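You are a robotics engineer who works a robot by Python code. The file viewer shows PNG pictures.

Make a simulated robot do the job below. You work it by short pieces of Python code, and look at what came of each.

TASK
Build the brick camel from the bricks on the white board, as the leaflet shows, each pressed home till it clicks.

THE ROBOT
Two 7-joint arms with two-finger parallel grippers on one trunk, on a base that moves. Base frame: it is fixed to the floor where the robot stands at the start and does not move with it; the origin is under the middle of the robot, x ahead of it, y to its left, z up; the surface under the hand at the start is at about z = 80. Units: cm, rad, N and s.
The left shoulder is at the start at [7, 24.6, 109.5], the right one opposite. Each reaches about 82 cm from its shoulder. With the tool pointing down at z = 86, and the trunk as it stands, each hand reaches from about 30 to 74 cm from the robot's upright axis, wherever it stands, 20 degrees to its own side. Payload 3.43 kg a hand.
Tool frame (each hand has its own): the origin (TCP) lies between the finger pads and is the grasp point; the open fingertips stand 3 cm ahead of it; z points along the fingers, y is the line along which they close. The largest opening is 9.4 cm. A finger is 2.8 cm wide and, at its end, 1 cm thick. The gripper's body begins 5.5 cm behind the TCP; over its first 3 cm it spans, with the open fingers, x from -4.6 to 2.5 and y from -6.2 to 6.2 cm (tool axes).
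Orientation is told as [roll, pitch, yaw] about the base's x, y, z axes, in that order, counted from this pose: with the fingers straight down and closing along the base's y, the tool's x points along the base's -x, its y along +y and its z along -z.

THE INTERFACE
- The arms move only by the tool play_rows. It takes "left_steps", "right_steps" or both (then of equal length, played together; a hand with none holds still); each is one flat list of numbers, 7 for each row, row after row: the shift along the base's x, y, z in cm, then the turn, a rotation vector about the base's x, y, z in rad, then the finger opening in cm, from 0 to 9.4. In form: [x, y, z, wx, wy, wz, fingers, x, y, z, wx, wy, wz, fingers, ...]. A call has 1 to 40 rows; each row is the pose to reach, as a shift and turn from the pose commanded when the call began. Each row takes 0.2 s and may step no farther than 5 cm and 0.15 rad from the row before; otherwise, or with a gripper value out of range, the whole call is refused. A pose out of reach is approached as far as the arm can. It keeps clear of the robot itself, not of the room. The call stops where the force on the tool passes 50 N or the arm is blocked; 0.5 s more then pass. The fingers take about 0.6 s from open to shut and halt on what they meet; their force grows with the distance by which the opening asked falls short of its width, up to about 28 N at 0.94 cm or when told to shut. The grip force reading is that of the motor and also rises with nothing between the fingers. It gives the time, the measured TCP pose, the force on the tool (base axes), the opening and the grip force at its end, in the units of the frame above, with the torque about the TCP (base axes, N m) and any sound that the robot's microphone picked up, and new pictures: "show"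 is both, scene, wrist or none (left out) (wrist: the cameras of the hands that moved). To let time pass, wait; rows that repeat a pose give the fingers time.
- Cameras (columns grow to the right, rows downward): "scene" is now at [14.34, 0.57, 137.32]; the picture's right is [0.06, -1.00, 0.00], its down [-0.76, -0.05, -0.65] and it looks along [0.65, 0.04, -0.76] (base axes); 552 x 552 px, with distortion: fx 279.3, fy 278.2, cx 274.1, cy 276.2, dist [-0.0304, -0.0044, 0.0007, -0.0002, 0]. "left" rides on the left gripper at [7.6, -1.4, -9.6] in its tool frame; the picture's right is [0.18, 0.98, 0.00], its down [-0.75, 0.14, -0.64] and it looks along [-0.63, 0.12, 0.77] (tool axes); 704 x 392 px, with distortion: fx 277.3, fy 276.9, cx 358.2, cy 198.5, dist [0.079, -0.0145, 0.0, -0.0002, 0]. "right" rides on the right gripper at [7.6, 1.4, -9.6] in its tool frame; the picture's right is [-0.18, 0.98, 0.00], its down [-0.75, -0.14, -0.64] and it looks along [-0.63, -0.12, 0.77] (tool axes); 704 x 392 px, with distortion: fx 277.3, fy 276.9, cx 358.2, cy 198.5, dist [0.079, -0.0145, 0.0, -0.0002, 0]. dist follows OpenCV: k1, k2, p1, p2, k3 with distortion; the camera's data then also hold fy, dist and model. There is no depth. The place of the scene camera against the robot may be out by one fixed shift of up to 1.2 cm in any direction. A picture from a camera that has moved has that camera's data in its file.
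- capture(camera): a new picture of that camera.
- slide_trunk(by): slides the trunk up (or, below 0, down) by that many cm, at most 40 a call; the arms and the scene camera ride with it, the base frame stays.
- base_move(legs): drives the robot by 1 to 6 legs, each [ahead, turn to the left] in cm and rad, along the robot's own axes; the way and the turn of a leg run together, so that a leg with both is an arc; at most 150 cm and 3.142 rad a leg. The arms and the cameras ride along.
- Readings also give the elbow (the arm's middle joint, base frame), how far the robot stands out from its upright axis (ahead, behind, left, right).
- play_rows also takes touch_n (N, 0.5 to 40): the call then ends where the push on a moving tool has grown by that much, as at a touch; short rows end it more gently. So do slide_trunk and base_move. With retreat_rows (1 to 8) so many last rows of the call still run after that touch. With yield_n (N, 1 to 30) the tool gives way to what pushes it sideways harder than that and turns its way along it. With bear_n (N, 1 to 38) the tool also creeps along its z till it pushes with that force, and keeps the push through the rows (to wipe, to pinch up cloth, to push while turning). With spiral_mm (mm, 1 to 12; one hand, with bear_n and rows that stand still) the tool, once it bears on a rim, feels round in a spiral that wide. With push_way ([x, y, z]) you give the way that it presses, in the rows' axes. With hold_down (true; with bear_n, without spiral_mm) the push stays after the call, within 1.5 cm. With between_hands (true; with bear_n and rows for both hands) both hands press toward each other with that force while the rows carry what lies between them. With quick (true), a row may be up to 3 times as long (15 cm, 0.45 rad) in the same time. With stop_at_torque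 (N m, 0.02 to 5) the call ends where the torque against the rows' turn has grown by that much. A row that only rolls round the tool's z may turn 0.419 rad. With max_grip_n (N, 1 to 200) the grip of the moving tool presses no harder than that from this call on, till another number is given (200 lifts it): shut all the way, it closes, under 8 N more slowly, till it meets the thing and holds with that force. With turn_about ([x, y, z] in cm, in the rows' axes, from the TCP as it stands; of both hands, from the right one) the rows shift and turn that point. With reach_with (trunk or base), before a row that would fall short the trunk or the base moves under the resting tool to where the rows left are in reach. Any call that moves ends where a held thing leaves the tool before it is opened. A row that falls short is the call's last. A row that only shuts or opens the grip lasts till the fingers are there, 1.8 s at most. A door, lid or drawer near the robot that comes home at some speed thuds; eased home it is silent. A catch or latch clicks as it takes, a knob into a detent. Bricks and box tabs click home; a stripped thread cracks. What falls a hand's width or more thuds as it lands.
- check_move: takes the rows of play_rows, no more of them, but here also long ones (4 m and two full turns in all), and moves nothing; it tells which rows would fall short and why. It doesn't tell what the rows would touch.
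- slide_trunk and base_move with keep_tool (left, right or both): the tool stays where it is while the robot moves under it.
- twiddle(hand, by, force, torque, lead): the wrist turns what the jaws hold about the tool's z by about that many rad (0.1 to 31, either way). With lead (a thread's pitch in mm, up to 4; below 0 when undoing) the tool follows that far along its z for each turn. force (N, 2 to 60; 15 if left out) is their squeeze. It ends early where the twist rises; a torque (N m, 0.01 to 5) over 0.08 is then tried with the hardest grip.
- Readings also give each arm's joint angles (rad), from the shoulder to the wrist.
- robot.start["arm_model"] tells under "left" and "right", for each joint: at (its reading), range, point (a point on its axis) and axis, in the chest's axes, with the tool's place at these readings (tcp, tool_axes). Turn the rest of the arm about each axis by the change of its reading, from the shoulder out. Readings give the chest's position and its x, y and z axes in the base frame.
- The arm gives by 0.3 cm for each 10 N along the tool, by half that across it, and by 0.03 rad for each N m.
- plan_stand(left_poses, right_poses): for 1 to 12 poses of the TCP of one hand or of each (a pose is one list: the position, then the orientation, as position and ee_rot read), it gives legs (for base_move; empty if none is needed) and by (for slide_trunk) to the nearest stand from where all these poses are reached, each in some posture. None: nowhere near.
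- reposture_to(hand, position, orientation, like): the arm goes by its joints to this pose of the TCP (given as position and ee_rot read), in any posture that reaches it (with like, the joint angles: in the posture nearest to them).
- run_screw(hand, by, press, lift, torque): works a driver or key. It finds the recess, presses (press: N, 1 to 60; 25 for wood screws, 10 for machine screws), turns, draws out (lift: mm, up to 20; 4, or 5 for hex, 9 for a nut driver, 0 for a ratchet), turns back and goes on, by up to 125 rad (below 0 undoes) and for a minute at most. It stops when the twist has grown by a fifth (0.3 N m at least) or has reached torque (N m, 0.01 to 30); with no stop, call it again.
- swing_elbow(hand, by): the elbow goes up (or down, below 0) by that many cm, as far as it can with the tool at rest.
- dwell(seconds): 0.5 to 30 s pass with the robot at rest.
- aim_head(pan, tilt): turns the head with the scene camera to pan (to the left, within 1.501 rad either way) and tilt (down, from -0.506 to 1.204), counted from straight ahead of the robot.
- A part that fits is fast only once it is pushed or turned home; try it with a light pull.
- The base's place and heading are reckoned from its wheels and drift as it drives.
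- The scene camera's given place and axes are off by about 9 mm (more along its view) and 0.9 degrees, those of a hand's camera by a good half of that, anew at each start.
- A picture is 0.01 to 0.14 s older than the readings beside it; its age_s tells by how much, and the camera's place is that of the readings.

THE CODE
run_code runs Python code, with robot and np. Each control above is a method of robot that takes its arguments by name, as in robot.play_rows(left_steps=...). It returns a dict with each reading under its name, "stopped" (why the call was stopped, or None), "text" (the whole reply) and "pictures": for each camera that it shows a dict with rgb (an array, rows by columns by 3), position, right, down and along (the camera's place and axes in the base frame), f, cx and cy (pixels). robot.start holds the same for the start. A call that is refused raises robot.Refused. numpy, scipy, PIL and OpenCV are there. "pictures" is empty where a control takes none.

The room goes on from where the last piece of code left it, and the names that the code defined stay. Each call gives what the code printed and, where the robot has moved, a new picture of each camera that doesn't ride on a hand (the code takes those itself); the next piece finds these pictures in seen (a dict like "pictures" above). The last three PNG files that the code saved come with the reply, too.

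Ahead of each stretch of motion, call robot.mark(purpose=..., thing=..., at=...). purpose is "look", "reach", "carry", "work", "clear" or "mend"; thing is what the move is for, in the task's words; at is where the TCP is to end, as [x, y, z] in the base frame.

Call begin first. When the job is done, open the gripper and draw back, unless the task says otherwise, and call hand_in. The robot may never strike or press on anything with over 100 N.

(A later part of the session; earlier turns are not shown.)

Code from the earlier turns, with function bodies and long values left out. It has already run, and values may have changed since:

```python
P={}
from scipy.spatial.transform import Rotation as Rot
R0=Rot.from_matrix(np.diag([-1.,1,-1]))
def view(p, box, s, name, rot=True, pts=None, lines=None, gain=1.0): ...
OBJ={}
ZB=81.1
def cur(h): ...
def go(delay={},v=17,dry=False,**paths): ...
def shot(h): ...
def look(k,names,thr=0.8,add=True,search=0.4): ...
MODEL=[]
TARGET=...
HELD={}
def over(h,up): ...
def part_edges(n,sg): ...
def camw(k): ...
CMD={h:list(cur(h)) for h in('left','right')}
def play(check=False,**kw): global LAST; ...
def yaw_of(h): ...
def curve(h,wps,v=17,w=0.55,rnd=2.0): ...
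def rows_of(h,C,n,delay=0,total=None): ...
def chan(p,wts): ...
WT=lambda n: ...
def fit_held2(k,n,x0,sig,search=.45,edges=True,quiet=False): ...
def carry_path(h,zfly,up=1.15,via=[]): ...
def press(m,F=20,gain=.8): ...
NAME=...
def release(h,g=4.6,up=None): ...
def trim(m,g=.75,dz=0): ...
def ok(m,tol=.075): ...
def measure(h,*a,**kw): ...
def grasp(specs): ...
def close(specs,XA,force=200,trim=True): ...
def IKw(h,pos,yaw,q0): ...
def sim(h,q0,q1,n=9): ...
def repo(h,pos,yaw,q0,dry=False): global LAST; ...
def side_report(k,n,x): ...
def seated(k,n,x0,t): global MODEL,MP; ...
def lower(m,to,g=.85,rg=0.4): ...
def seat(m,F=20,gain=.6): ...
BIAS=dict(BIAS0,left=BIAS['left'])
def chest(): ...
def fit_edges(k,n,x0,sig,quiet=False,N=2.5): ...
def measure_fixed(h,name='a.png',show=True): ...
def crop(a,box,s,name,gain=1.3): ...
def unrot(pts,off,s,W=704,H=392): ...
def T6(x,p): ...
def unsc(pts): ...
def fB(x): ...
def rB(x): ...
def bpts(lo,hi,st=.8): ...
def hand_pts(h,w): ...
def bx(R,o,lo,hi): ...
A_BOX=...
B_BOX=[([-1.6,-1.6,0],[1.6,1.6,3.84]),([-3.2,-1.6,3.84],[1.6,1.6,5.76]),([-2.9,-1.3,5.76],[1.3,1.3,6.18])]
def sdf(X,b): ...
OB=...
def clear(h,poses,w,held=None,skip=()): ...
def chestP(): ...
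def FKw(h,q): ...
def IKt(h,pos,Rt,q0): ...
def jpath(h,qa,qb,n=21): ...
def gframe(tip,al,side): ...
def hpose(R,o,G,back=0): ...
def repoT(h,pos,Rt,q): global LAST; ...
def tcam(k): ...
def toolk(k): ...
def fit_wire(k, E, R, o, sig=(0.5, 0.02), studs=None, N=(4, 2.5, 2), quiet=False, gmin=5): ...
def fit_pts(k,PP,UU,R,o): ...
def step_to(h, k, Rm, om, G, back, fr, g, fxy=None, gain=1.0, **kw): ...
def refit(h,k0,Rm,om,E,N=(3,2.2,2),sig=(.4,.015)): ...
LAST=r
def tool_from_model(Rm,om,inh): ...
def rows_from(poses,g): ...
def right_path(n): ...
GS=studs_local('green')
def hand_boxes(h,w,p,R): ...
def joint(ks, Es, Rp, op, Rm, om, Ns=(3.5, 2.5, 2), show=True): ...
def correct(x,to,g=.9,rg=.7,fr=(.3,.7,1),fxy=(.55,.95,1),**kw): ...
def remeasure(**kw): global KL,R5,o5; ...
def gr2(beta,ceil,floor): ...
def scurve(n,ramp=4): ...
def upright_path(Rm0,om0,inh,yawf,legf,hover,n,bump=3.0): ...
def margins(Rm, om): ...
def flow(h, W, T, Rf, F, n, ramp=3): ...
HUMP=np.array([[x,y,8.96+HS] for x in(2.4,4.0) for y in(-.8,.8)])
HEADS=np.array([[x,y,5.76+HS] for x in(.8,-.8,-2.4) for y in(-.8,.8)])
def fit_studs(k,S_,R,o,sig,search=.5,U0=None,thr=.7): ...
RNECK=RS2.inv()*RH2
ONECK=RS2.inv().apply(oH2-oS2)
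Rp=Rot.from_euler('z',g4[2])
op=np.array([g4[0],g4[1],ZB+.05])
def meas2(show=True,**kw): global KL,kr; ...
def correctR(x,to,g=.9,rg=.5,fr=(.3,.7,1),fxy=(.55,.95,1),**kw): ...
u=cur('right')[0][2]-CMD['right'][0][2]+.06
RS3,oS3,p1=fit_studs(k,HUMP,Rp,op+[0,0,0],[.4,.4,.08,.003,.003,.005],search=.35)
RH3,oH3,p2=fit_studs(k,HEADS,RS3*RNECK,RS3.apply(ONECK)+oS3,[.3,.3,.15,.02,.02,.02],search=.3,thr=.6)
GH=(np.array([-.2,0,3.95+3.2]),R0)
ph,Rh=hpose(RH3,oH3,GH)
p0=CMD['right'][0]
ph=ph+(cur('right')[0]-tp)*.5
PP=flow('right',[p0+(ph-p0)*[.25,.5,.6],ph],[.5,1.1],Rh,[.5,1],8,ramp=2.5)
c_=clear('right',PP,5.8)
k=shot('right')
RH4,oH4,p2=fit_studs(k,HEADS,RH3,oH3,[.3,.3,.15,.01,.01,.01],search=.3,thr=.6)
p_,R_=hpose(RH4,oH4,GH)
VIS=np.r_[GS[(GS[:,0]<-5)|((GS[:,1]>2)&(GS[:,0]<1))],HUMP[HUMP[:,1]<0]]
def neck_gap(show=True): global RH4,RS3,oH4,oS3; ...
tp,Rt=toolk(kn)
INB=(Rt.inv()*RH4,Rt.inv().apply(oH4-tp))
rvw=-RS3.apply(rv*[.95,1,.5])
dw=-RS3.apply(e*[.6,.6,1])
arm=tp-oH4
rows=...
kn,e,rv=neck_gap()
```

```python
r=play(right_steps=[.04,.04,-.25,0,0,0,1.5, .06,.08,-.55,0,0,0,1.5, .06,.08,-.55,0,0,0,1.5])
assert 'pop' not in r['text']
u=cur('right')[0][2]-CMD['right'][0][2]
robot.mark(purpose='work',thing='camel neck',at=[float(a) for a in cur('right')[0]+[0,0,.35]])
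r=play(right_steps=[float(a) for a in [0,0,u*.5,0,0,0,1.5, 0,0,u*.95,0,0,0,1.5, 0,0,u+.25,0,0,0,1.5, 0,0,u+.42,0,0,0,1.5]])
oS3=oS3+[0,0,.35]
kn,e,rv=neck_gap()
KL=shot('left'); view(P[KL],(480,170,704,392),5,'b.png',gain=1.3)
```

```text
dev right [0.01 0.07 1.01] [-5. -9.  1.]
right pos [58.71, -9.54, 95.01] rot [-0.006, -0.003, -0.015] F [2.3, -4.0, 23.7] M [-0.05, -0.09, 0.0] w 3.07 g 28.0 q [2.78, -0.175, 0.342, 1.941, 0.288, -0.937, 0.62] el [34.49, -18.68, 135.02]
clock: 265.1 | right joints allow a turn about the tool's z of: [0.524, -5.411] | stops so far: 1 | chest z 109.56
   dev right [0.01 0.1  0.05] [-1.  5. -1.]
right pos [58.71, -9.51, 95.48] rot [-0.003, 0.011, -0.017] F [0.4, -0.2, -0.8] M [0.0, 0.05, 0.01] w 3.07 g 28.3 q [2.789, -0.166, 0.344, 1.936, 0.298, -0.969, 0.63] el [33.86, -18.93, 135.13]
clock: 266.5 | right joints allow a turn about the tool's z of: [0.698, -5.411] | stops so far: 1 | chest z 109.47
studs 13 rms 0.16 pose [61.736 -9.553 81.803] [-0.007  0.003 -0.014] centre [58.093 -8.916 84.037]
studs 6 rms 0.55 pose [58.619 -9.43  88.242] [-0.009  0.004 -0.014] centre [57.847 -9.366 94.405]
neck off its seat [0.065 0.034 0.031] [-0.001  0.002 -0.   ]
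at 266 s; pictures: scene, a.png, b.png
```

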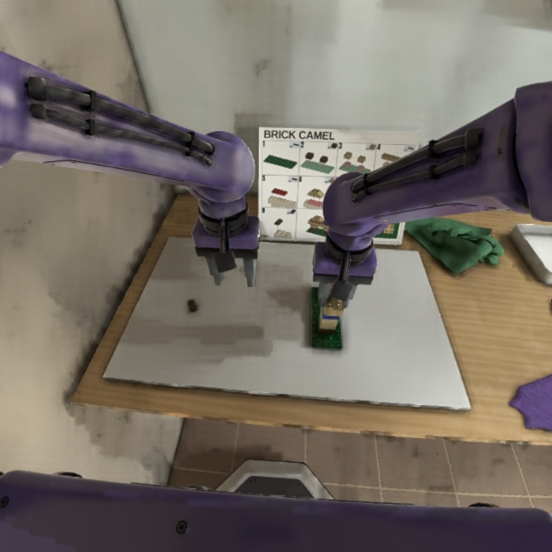

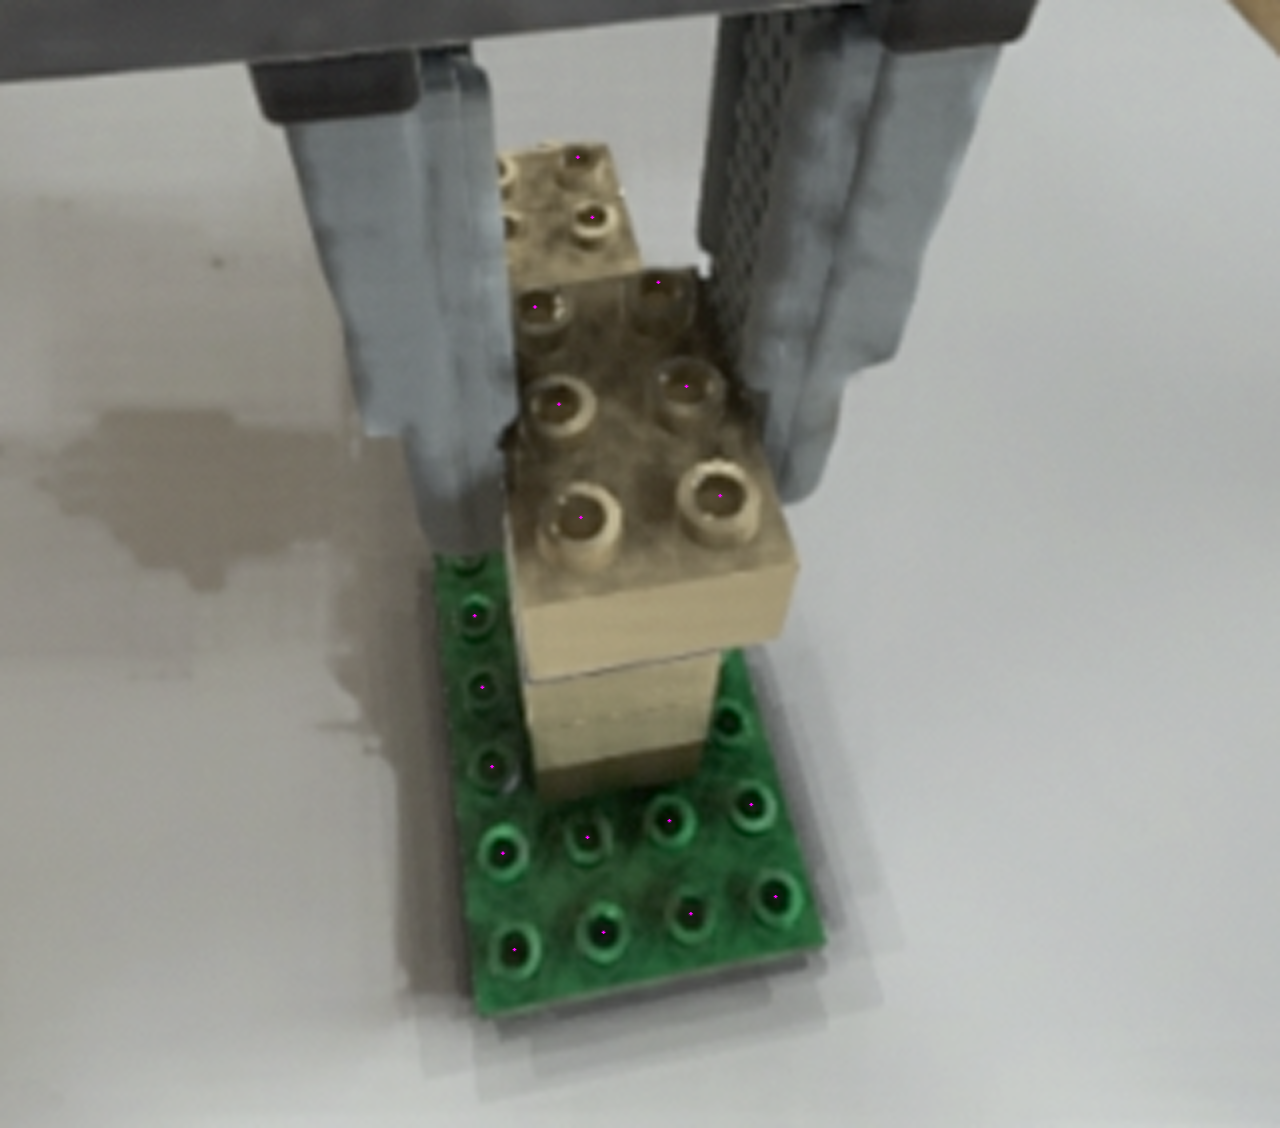

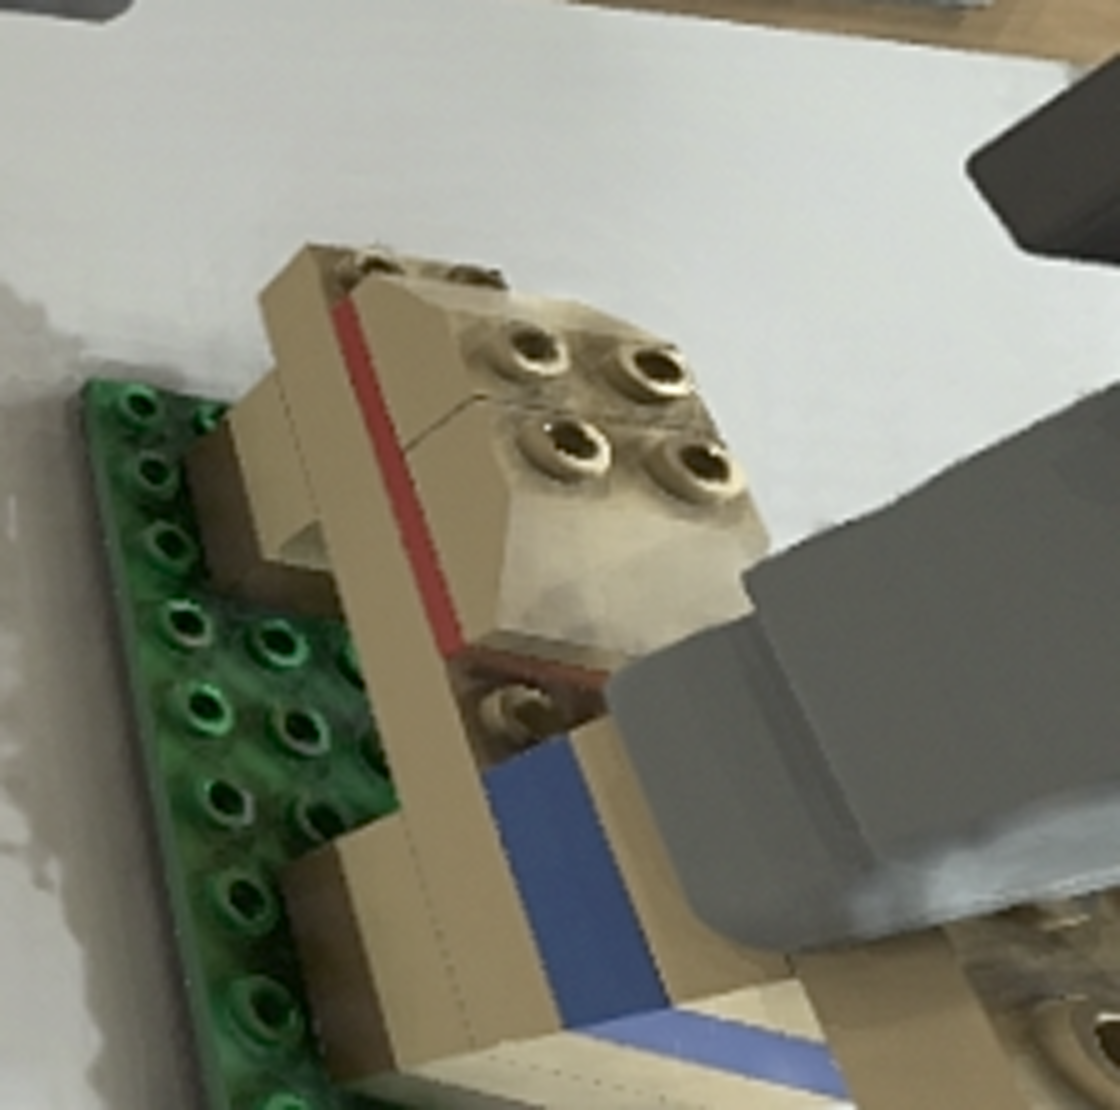

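```python
robot.mark(purpose='clear',thing='camel neck',at=[57.0,-27.0,102.0])
r=play(right_steps=[0,0,-.2,0,-.004,0,1.5, 0,0,-.4,0,-.006,0,1.5, 0,0,-.47,0,-.006,0,1.5])
assert r['right_contact_force'][2]>-.3 or cur('right')[0][2]<95.12
r=play(right_steps=[0,0,0.02,0,0,0,5.6])
k=shot('right'); oS3=oS3-[0,0,.35]; RS3,oS3,p1=fit_studs(k,np.r_[VIS,HEADS+[-3.2,0,6.4]],RS3,oS3,[.4,.4,.15,.004,.004,.02],search=.35,thr=.75)
MP=np.array([oS3[0],oS3[1],RS3.as_euler('xyz')[2]])
for n in('blue','tanR','head'): MODEL.append((n,)+tuple(TARGET[n]))
OB['A']=[bx(RS3,oS3,*b_) for b_ in A_BOX]; OB['B']=[bx(RS3,RS3.apply([-3.2,0,6.4])+oS3,*b_) for b_ in B_BOX]; OB['plate']=[bx(RS3,oS3,[-8,-3.2,0],[8,3.2,1.06])]
p0=CMD['right'][0]
PP=flow('right',[p0+[0,0,3.0],p0+[0,-.6,5.4],[58.2,-15,102.0],[57,-27,102]],[.5,.85,1.45,2.6],R0,[0,0,.3,1],16)
for i in range(1,9): print(PP[i][0].round(1),end=' '); clear('right',[PP[i]],5.6,skip=('A',))
c_=clear('right',PP,5.6); assert min(v[0] for v in c_.values())>.9
r=play(check=True,right_steps=rows_from(PP,5.6))
```

```text
dev right [0.1  0.09 0.12] [-3.  1.  1.]
right pos [58.8, -9.5, 95.09] rot [-0.005, 0.002, -0.015] F [-0.8, -0.2, -1.5] M [-0.01, 0.04, -0.04] w 3.07 g 28.2 q [2.78, -0.171, 0.342, 1.939, 0.291, -0.946, 0.623] el [34.37, -18.48, 135.01]
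clock: 267.3 | right joints allow a turn about the tool's z of: [0.698, -5.411] | stops so far: 1 | chest z 109.47
   dev right [-0.06  0.04 -0.04] [-2.  0.  1.]
right pos [58.67, -9.53, 94.98] rot [-0.005, 0.002, -0.015] F [0.2, -0.1, 0.5] M [0.01, 0.0, 0.0] w 5.58 g 0.0 q [2.782, -0.171, 0.344, 1.943, 0.291, -0.944, 0.623] el [34.37, -18.48, 135.01]
clock: 268.1 | right joints allow a turn about the tool's z of: [0.698, -5.411] | stops so far: 1 | chest z 109.47
studs 20 rms 0.23 pose [62.016 -9.519 81.449] [-0.007  0.004 -0.014] centre [58.283 -9.025 86.788]
[58.7 -9.6 95.2]    clearance {('fingers', 'B'): (1.02, 0)} of 1
[58.7 -9.6 95.9]    clearance {('fingers', 'B'): (1.02, 0)} of 1
[58.7 -9.6 97. ]    clearance {('fingers', 'B'): (1.03, 0)} of 1
[58.7 -9.6 98.2]    clearance {('fingers', 'B'): (1.63, 0)} of 1
[58.7 -9.8 99.7]    clearance {('fingers', 'B'): (2.64, 0)} of 1
[ 58.7 -10.4 100.7]    clearance {('fingers', 'B'): (3.46, 0)} of 1
[ 58.6 -11.7 101.4]    clearance {} of 1
[ 58.4 -13.6 101.9]    clearance {} of 1
   clearance {('fingers', 'A'): (2.41, 0), ('fingers', 'B'): (1.02, 2)} of 17
   dev right [-0.11  0.12  0.09] [ 1.  2. -6.]
right pos [56.89, -26.88, 102.09] rot [0.001, 0.002, -0.006] F [0.1, 0.1, 0.1] M [0.01, -0.02, 0.02] w 5.58 g 0.1 q [2.964, 0.648, 0.262, 2.072, -0.344, -1.382, 0.939] el [28.9, -41.06, 132.07]
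clock: 271.6 | right joints allow a turn about the tool's z of: [1.92, -4.538] | stops so far: 1 | chest z 109.38
at 272 s; pictures: scene
```

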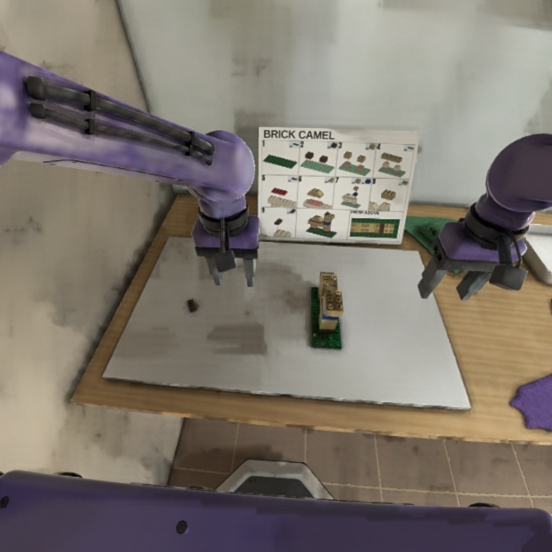

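```python
b=OBJ['ear']; Re=Rot.from_euler('z',b[2])*R0; pe=np.array([b[0],b[1],87.2])
ql=np.array(LAST['left_joint angles']); qe,e_,el=IKt('left',pe,Re,[2.52,.12,.18,1.88,-.12,-.8,-.5]); print(qe,el)
c_=clear('left',jpath('left',ql,qe),4.8); assert min(v[0] for v in c_.values())>1.5
robot.mark(purpose='reach',thing=NAME['ear'],at=[float(b[0]),float(b[1]),float(ZB+3.25)])
repoT('left',pe,Re,qe)
ke=shot('left'); pts=look(ke,['ear'],add=False); print(toolk(ke)[0],cur('left')[0])
view(P[ke],(230,130,480,340),5,'a.png',pts=pts,gain=1.3)
kr=shot('right'); view(P[kr],(0,120,300,392),4,'b.png',gain=1.2)
```

```text
[ 2.499  0.134  0.173  1.876 -0.14  -0.78  -0.529] [ 40.777  28.063 130.674]
   elbow y 23.6 28.1
   clearance {('fingers', 'ear'): (1.68, 20), ('fingers', 'board'): (2.54, 20)} of 21
left pos [62.96, 21.59, 87.11] rot [-0.003, 0.001, -1.059] F [-0.8, 0.7, 0.4] M [-0.03, 0.01, -0.01] w 4.77 g 0.1 q [2.505, 0.136, 0.173, 1.887, -0.141, -0.777, -0.527] el [41.25, 27.93, 130.74]
clock: 273.6 | stops so far: 1 | chest z 109.42
[54.1, 27.2, 33.7, 49.6]
ear 2 [62.969 21.572 -1.075] rms 0.0
[62.962 21.547 87.229] [62.96 21.59 87.11]
at 274 s; pictures: scene, a.png, b.png
```

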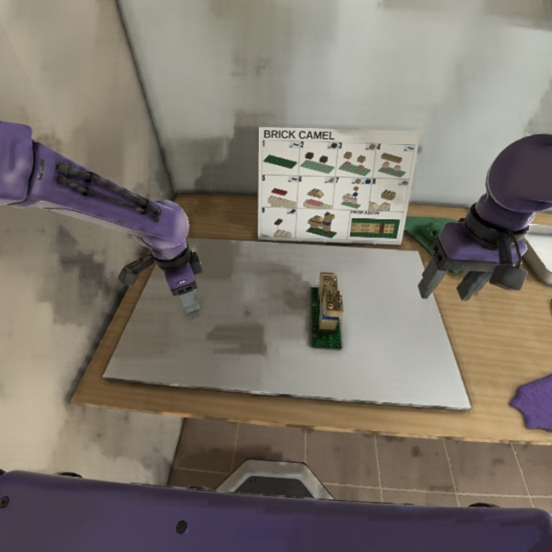

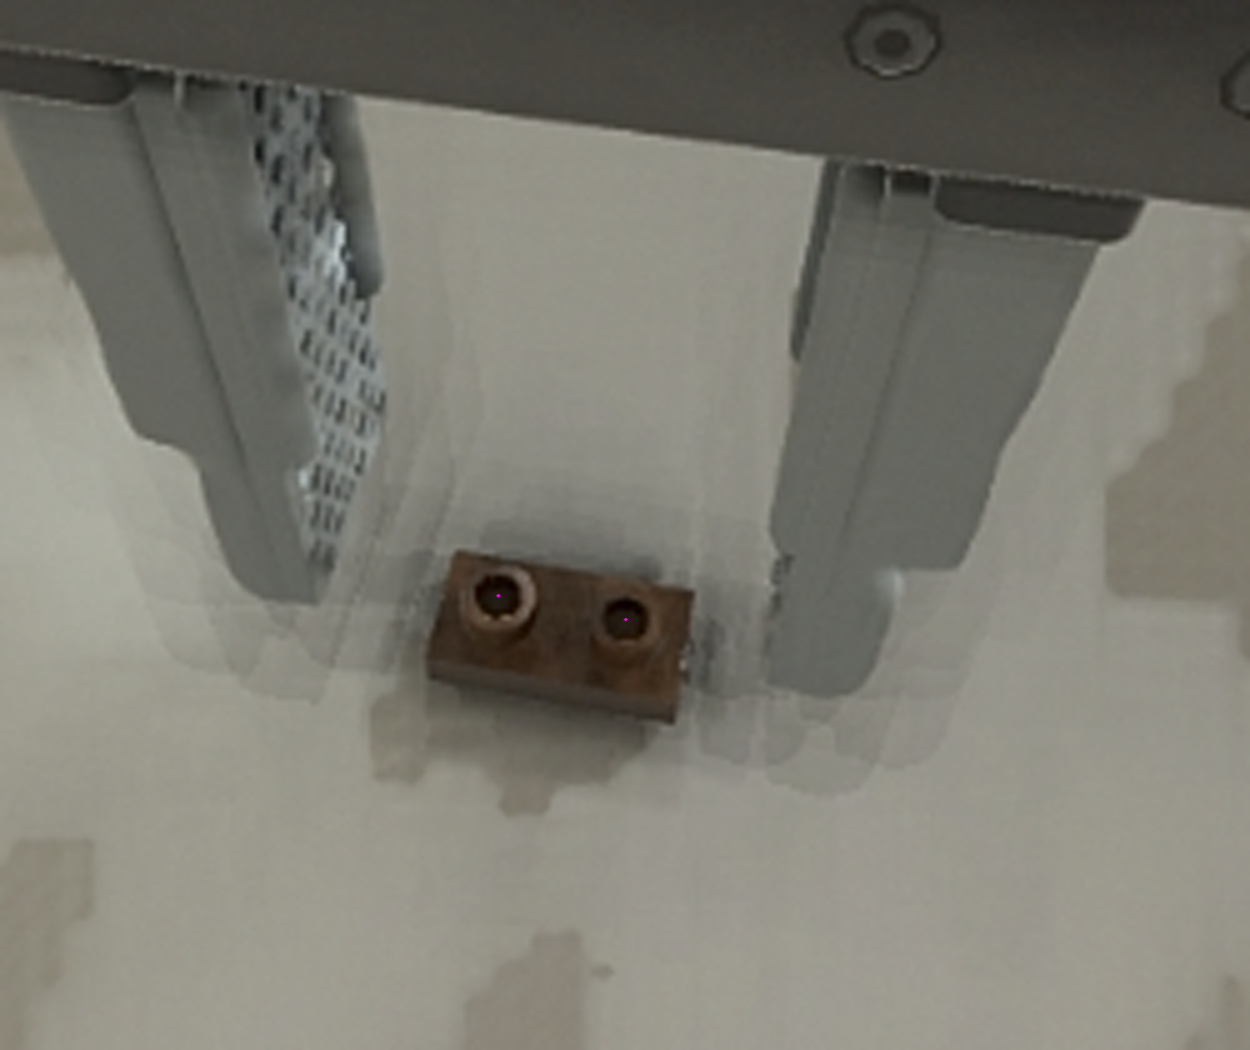

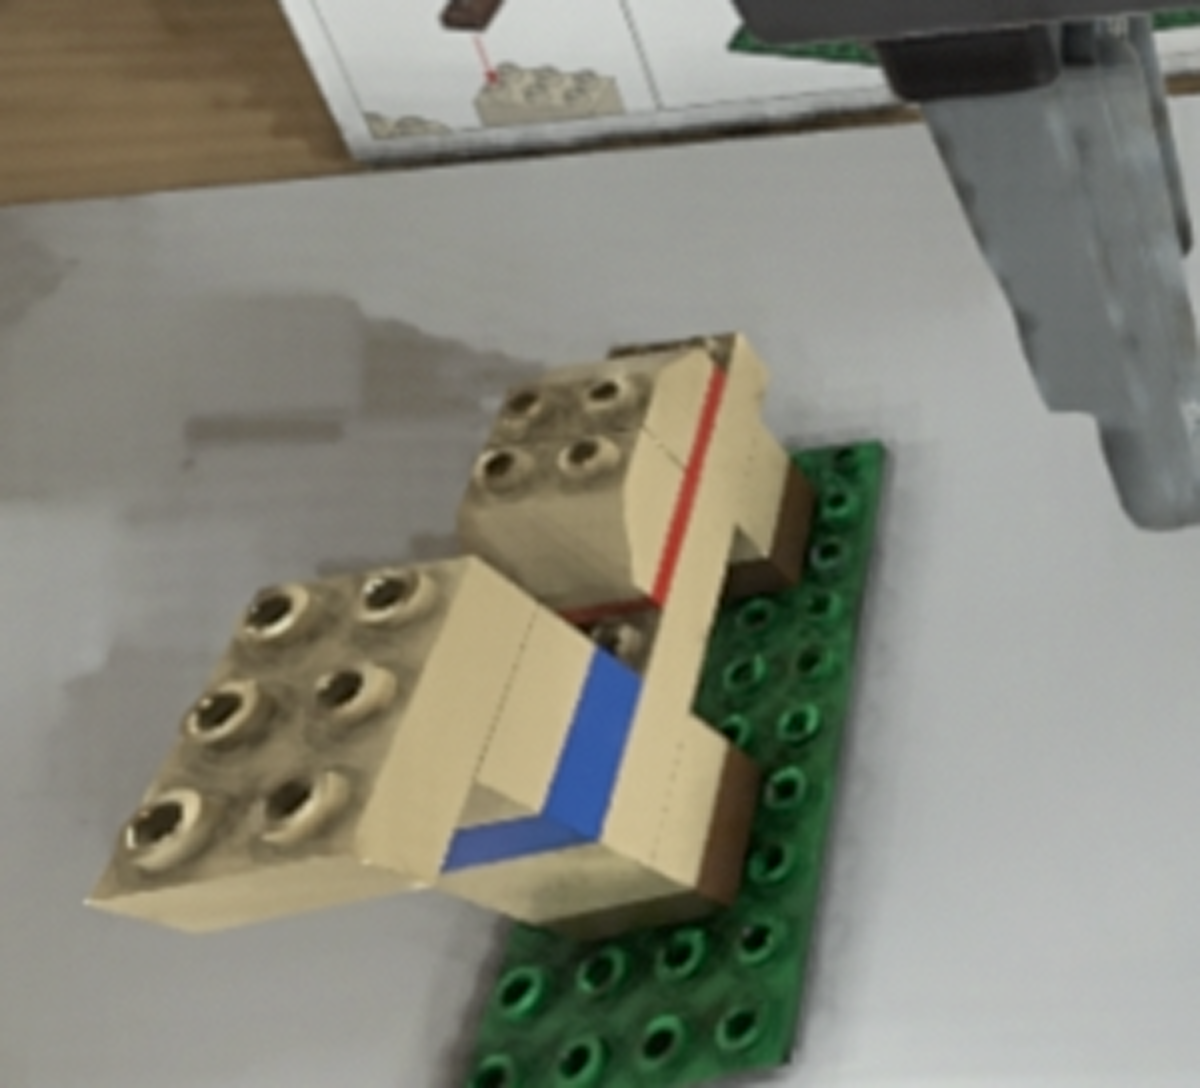

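```python
tp,Rt=toolk(ke); b=OBJ['ear']; d=np.array([b[0]-tp[0],b[1]-tp[1]]); yw=(-1.066)-cur('left')[1].as_euler('xyz')[2]; rows=[]
for z in(.35,.85,1.35,1.8,2.05,2.2,2.3,2.4,2.5,2.6,2.7,2.8,2.9):
    f=min(1,z/1.3); rows+=[d[0]*f,d[1]*f,-z,0,0,yw*f,4.3]
r=play(left_steps=[float(a) for a in rows],touch_n=2.5)
k=shot('left'); xa,pts=fit_held2(k,'ear',[0,0,-3.24,0,0,0],[.4,.4,.06,.002,.002,.03])
view(P[k],(250,150,460,320),6,'a.png',pts=pts,gain=1.4)
```

```text
left pos [62.98, 21.63, 84.53] rot [-0.001, 0.002, -1.067] F [-1.4, 0.3, -0.9] M [0.02, -0.04, 0.0] w 4.33 g 0.1 q [2.436, 0.124, 0.166, 1.873, -0.173, -0.71, -0.545] el [42.21, 28.19, 129.62]
clock: 276.5 | left joints allow a turn about the tool's z of: [3.142, -2.094] | stops so far: 1 | stopped in row 12 (left hand): the force on the tool changed by as much as was asked; the commanded pose now lies on the row's line, as far along as the tool got | chest z 109.42
held ear 2 [ 0.058 -0.055 -3.217 -0.    -0.     0.006] sd [0.031 0.05  0.002] rms 0.01 edges [ 0.1  0.1 -0.  -0.1 -0.1 -0. ]
at 277 s; pictures: scene, a.png
```

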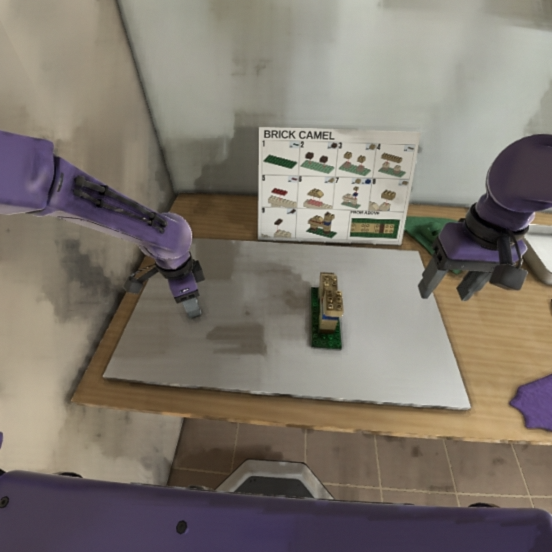

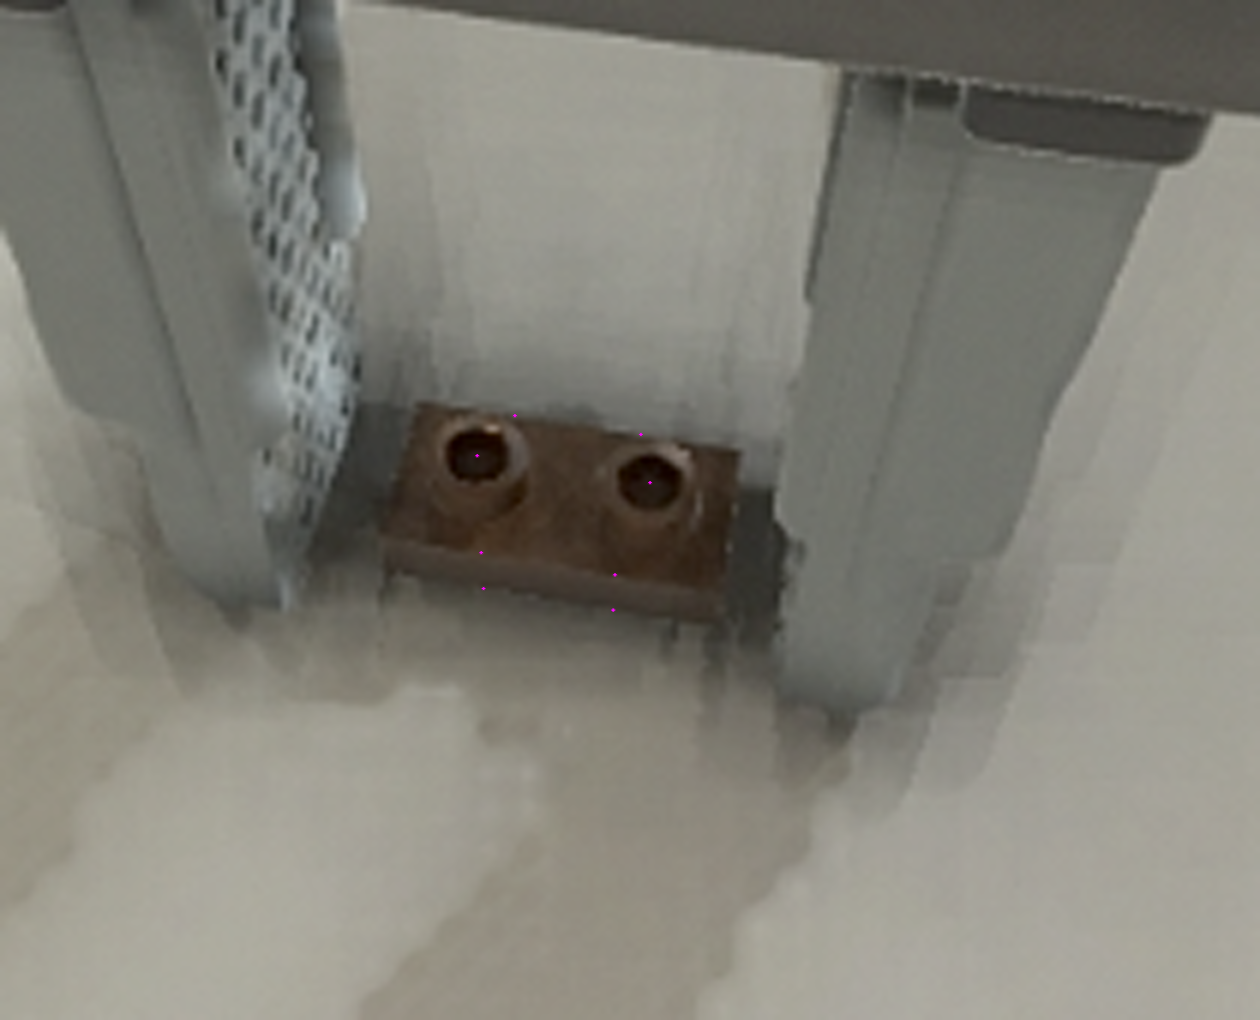

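```python
r=play(left_steps=[0,0,.02,0,0,0,3.7, 0,0,.02,0,0,0,1.5],max_grip_n=14)
assert 2.9<r['left_gripper_width']<3.3
robot.mark(purpose='carry',thing=NAME['ear'],at=[59.6,-9.6,97.4])
p=cur('left')[0]; go(left=[[p[0],p[1]-.5,92.5,-1.066,1.5]],v=13)
k=shot('left'); xh,pts=fit_held2(k,'ear',[xa[0],0,xa[2],0,0,0],[.3,.06,.1,.006,.05,.01]); HELD['left']=('ear',xh)
view(P[k],(250,150,460,320),6,'a.png',pts=pts,gain=1.4)
ql=np.array(LAST['left_joint angles']); MP=MP+[.12,-.1,0]
for up in(2.6,3.2,3.8):
    t=over('left',up); Rq=Rot.from_euler('z',t[3])*R0; qq,e_,el=IKt('left',t[:3],Rq,[2.37,-.16,.96,1.38,-.17,-1.43,1.48]); print(up,t,qq)
    clear('left',jpath('left',ql,qq,41),3.2,skip=('ear',))
```

```text
dev left [ 0.02 -0.11  0.1 ] [-1.  2.  0.]
left pos [63.0, 21.52, 84.65] rot [-0.003, 0.002, -1.067] F [0.0, -0.6, -0.1] M [0.02, 0.0, 0.0] w 3.13 g 14.7 q [2.435, 0.122, 0.168, 1.871, -0.171, -0.712, -0.541] el [42.58, 27.74, 129.53]
clock: 277.7 | left joints allow a turn about the tool's z of: [3.142, -2.094] | stops so far: 1 | chest z 109.42
   dev left [-0.05  0.04 -0.19] [1. 0. 2.]
left pos [62.95, 21.06, 92.31] rot [0.0, 0.001, -1.064] F [0.4, 0.9, 0.2] M [0.02, -0.04, 0.01] w 3.13 g 14.6 q [2.625, 0.152, 0.197, 1.888, -0.08, -0.922, -0.496] el [38.33, 28.27, 132.95]
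clock: 279.5 | left joints allow a turn about the tool's z of: [3.316, -2.094] | stops so far: 1 | chest z 109.42
held ear 2 [-0.015  0.066 -3.09  -0.003 -0.008  0.022] sd [0.045 0.074 0.014] rms 0.23 edges [-0.   0.1  0.1  0.3 -0.2  0.2]
2.6 [np.float64(59.75030000066391), np.float64(-9.649893292397522), np.float64(99.31033398498666), np.float64(-0.014335544835833597), 1.5] [ 2.342 -0.162  0.95   1.36  -0.176 -1.432  1.459]
   elbow y 17.6 28.5
   clearance {('fingers', 'B'): (0.81, 34), ('fingers', 'A'): (3.69, 32)} of 41
3.2 [np.float64(59.75030000066391), np.float64(-9.649893292397522), np.float64(99.91033398498666), np.float64(-0.014335544835833597), 1.5] [ 2.349 -0.16   0.955  1.354 -0.166 -1.449  1.462]
   elbow y 17.7 28.5
   clearance {('fingers', 'B'): (1.26, 34)} of 41
3.8 [np.float64(59.75030000066391), np.float64(-9.649893292397522), np.float64(100.51033398498666), np.float64(-0.014335544835833597), 1.5] [ 2.356 -0.158  0.96   1.348 -0.155 -1.465  1.465]
   elbow y 17.8 28.5
   clearance {('fingers', 'B'): (1.75, 34)} of 41
at 279 s; pictures: scene, a.png
```

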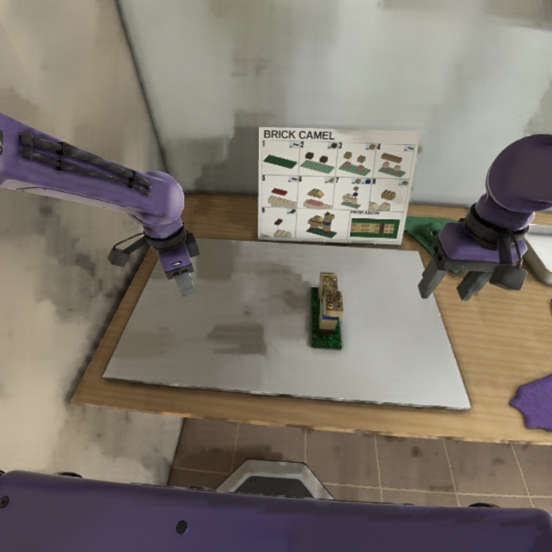

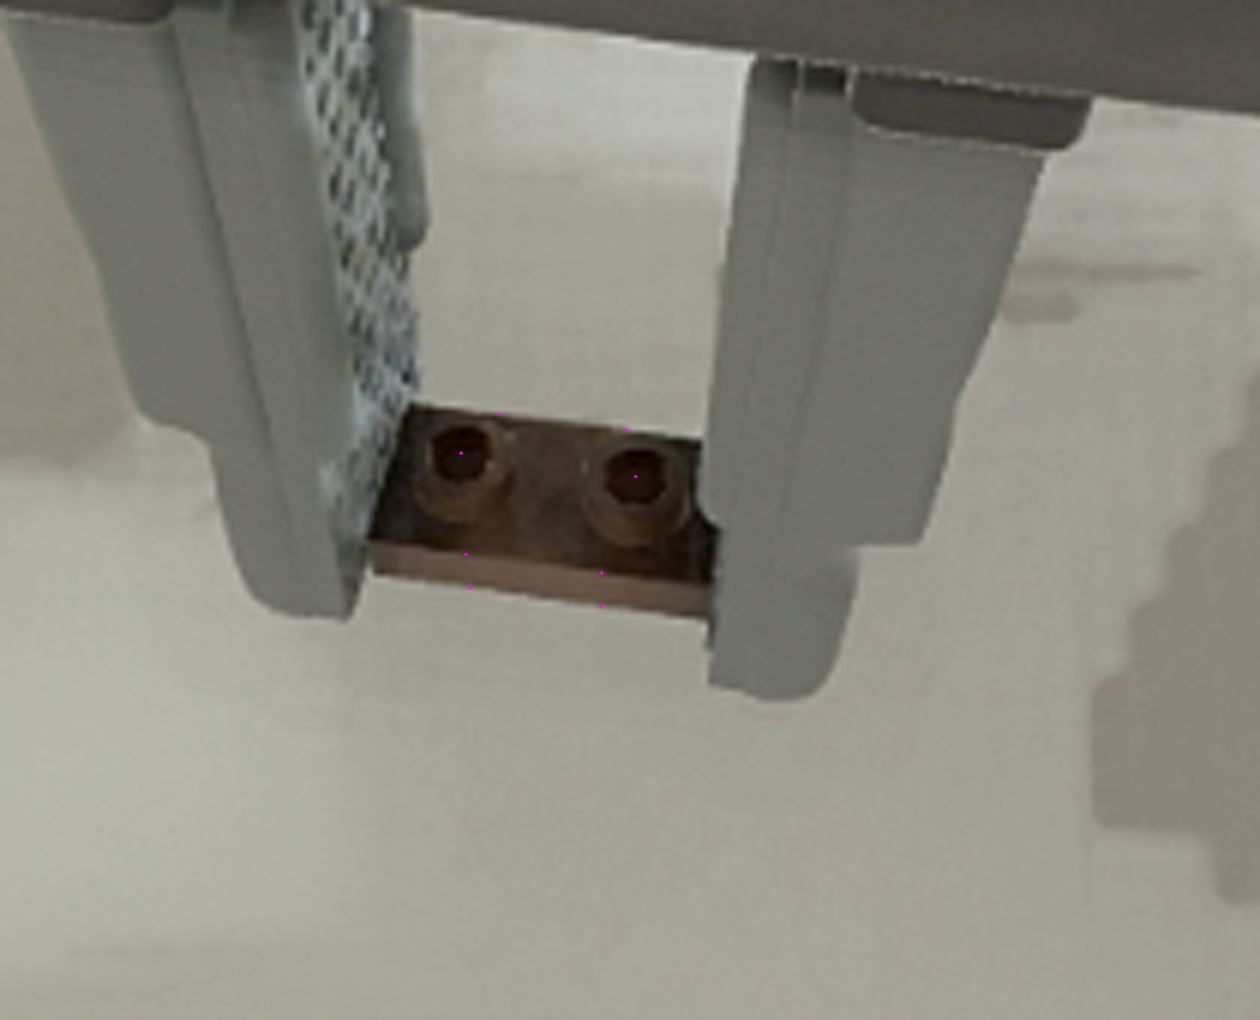

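```python
HELD['left']=('ear',np.array([0.03,.05,-3.2,0,0,.01]))
t=over('left',4.2); Rq=Rot.from_euler('z',t[3])*R0; qq,e_,el=IKt('left',t[:3],Rq,[2.37,-.16,.96,1.38,-.17,-1.43,1.48])
c_=clear('left',jpath('left',ql,qq,41),3.2,skip=('ear',)); assert min(v[0] for v in c_.values())>2
repoT('left',t[:3],Rq,qq)
KL=shot('left'); kr=shot('right')
view(P[KL],(220,110,500,392),4,'a.png',gain=1.3); view(P[kr],(0,120,300,392),4,'b.png',gain=1.2)
```

```text
elbow y 17.8 28.5
   clearance {('fingers', 'B'): (2.17, 34)} of 41
left pos [59.7, -9.67, 101.05] rot [0.003, 0.004, -0.011] F [0.5, -0.7, -0.3] M [-0.01, 0.03, 0.02] w 3.13 g 14.7 q [2.36, -0.152, 0.976, 1.351, -0.154, -1.484, 1.484] el [42.47, 17.77, 128.49]
clock: 282.0 | stops so far: 1 | chest z 109.38
[50.7, 27.2, 30.9, 49.5]
at 282 s; pictures: scene, a.png, b.png
```

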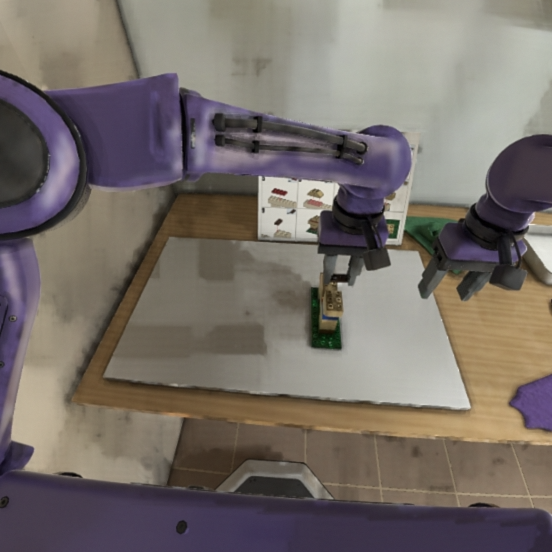

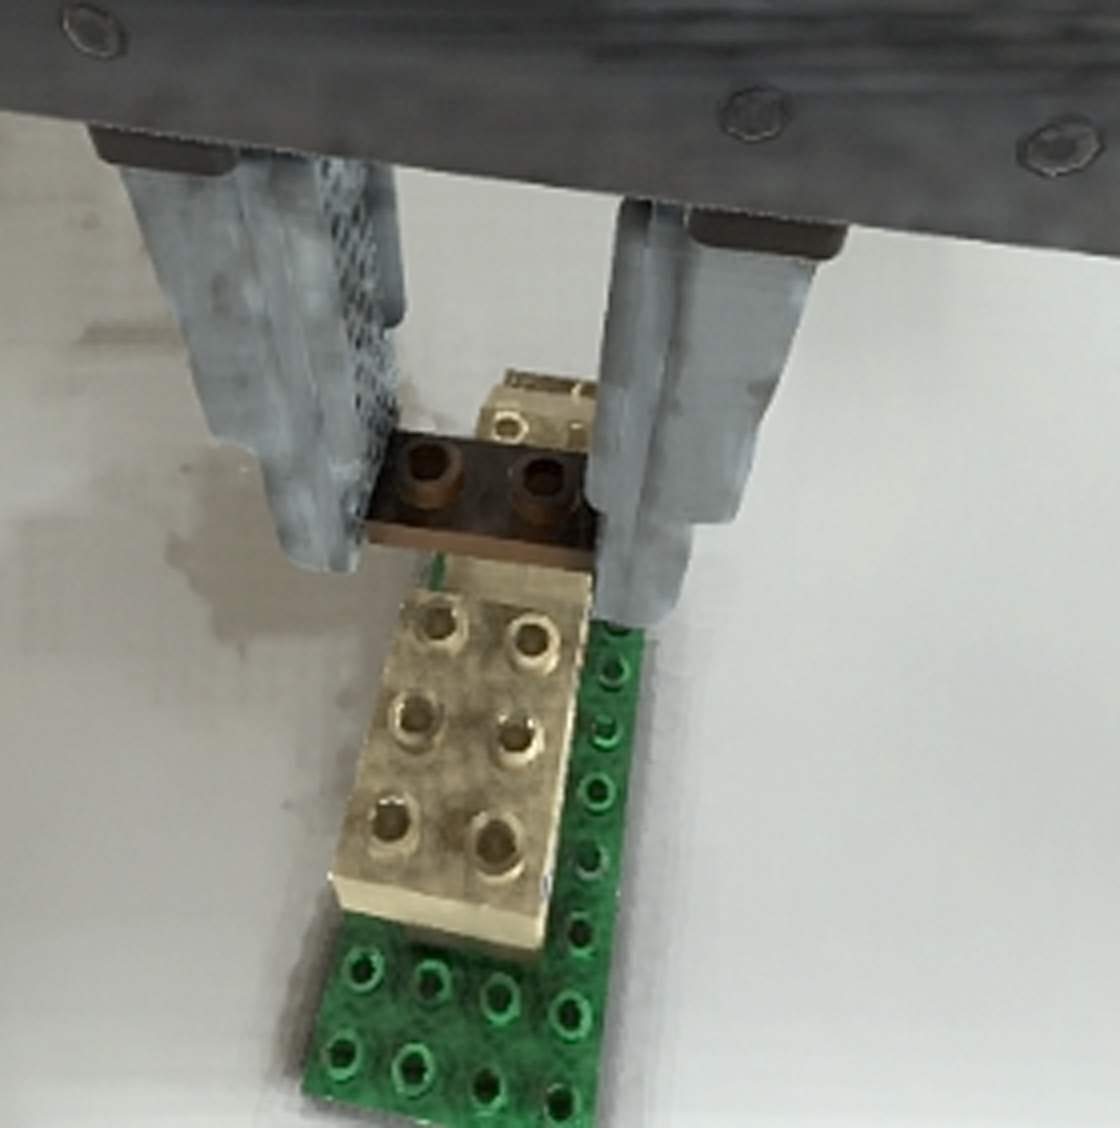

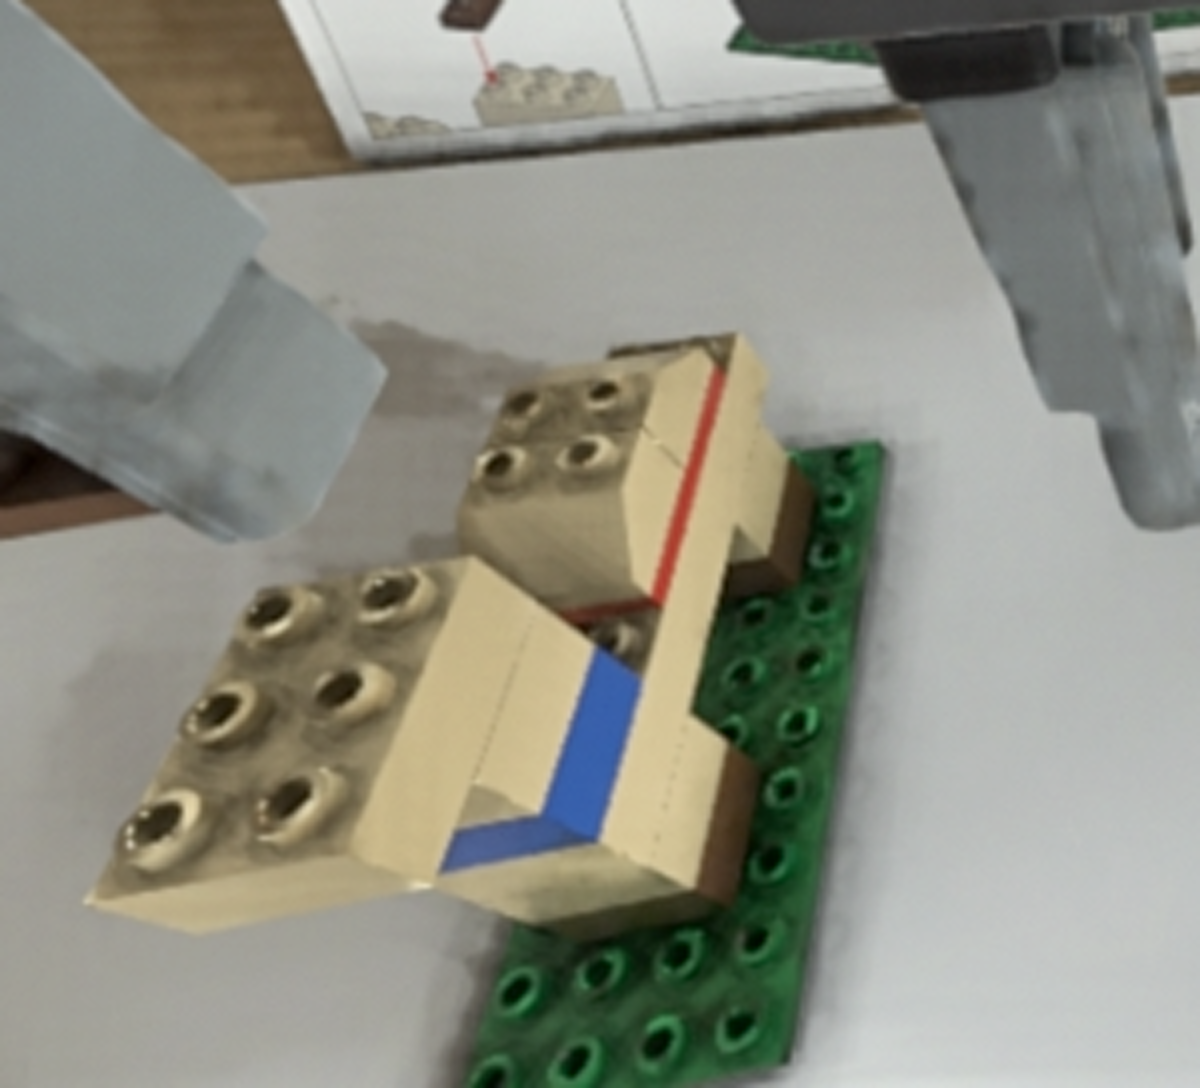

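```python
BIAS['left']=np.zeros(3); SE=[.2,.05,.04,.004,.02,.012]
m=measure('left',sig=SE,show=False)
lower(m,.75,g=.85)
m=measure('left',sig=SE,show=False)
view(P[m['k']],(240,130,460,392),5,'a.png',gain=1.4)
kr=shot('right'); view(P[kr],(0,200,200,392),6,'b.png',gain=1.3)
```

```text
held ear 2 [ 0.035  0.074 -3.175 -0.001 -0.008  0.024] sd [0.026 0.04  0.013] rms 0.33 edges [ 0.   0.   0.1  0.3 -0.2  0.1]
model 18 of 19 [  2.338  -0.022 -19.559  -0.008   0.001  -0.003] rms 0.2 world [62.119 -9.704 81.46 ] -0.014
to seat: part [-0.105  0.019 -4.222] turn [-0.007  0.009 -0.027]
   less bias [-0.105  0.019 -4.222]
   dev left [0.03 0.01 0.14] [ 1. -1.  1.]
left pos [59.66, -9.6, 97.69] rot [-0.002, 0.003, -0.029] F [-0.1, -0.1, 0.0] M [0.0, 0.02, -0.01] w 3.13 g 14.9 q [2.321, -0.162, 0.942, 1.389, -0.211, -1.382, 1.442] el [43.56, 17.96, 127.52]
clock: 283.3 | left joints allow a turn about the tool's z of: [5.411, -0.698] | stops so far: 1 | chest z 109.38
held ear 2 [ 0.032  0.073 -3.17  -0.001 -0.007  0.024] sd [0.027 0.042 0.013] rms 0.3 edges [ 0.1  0.1  0.1  0.3 -0.2  0.1]
model 17 of 20 [  2.318   0.078 -16.242  -0.002   0.001   0.015] rms 0.14 world [62.05  -9.722 81.441] -0.015
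to seat: part [-0.104 -0.01  -0.909] turn [-0.001  0.008 -0.009]
   less bias [-0.104 -0.01  -0.909]
at 283 s; pictures: scene, a.png, b.png
```

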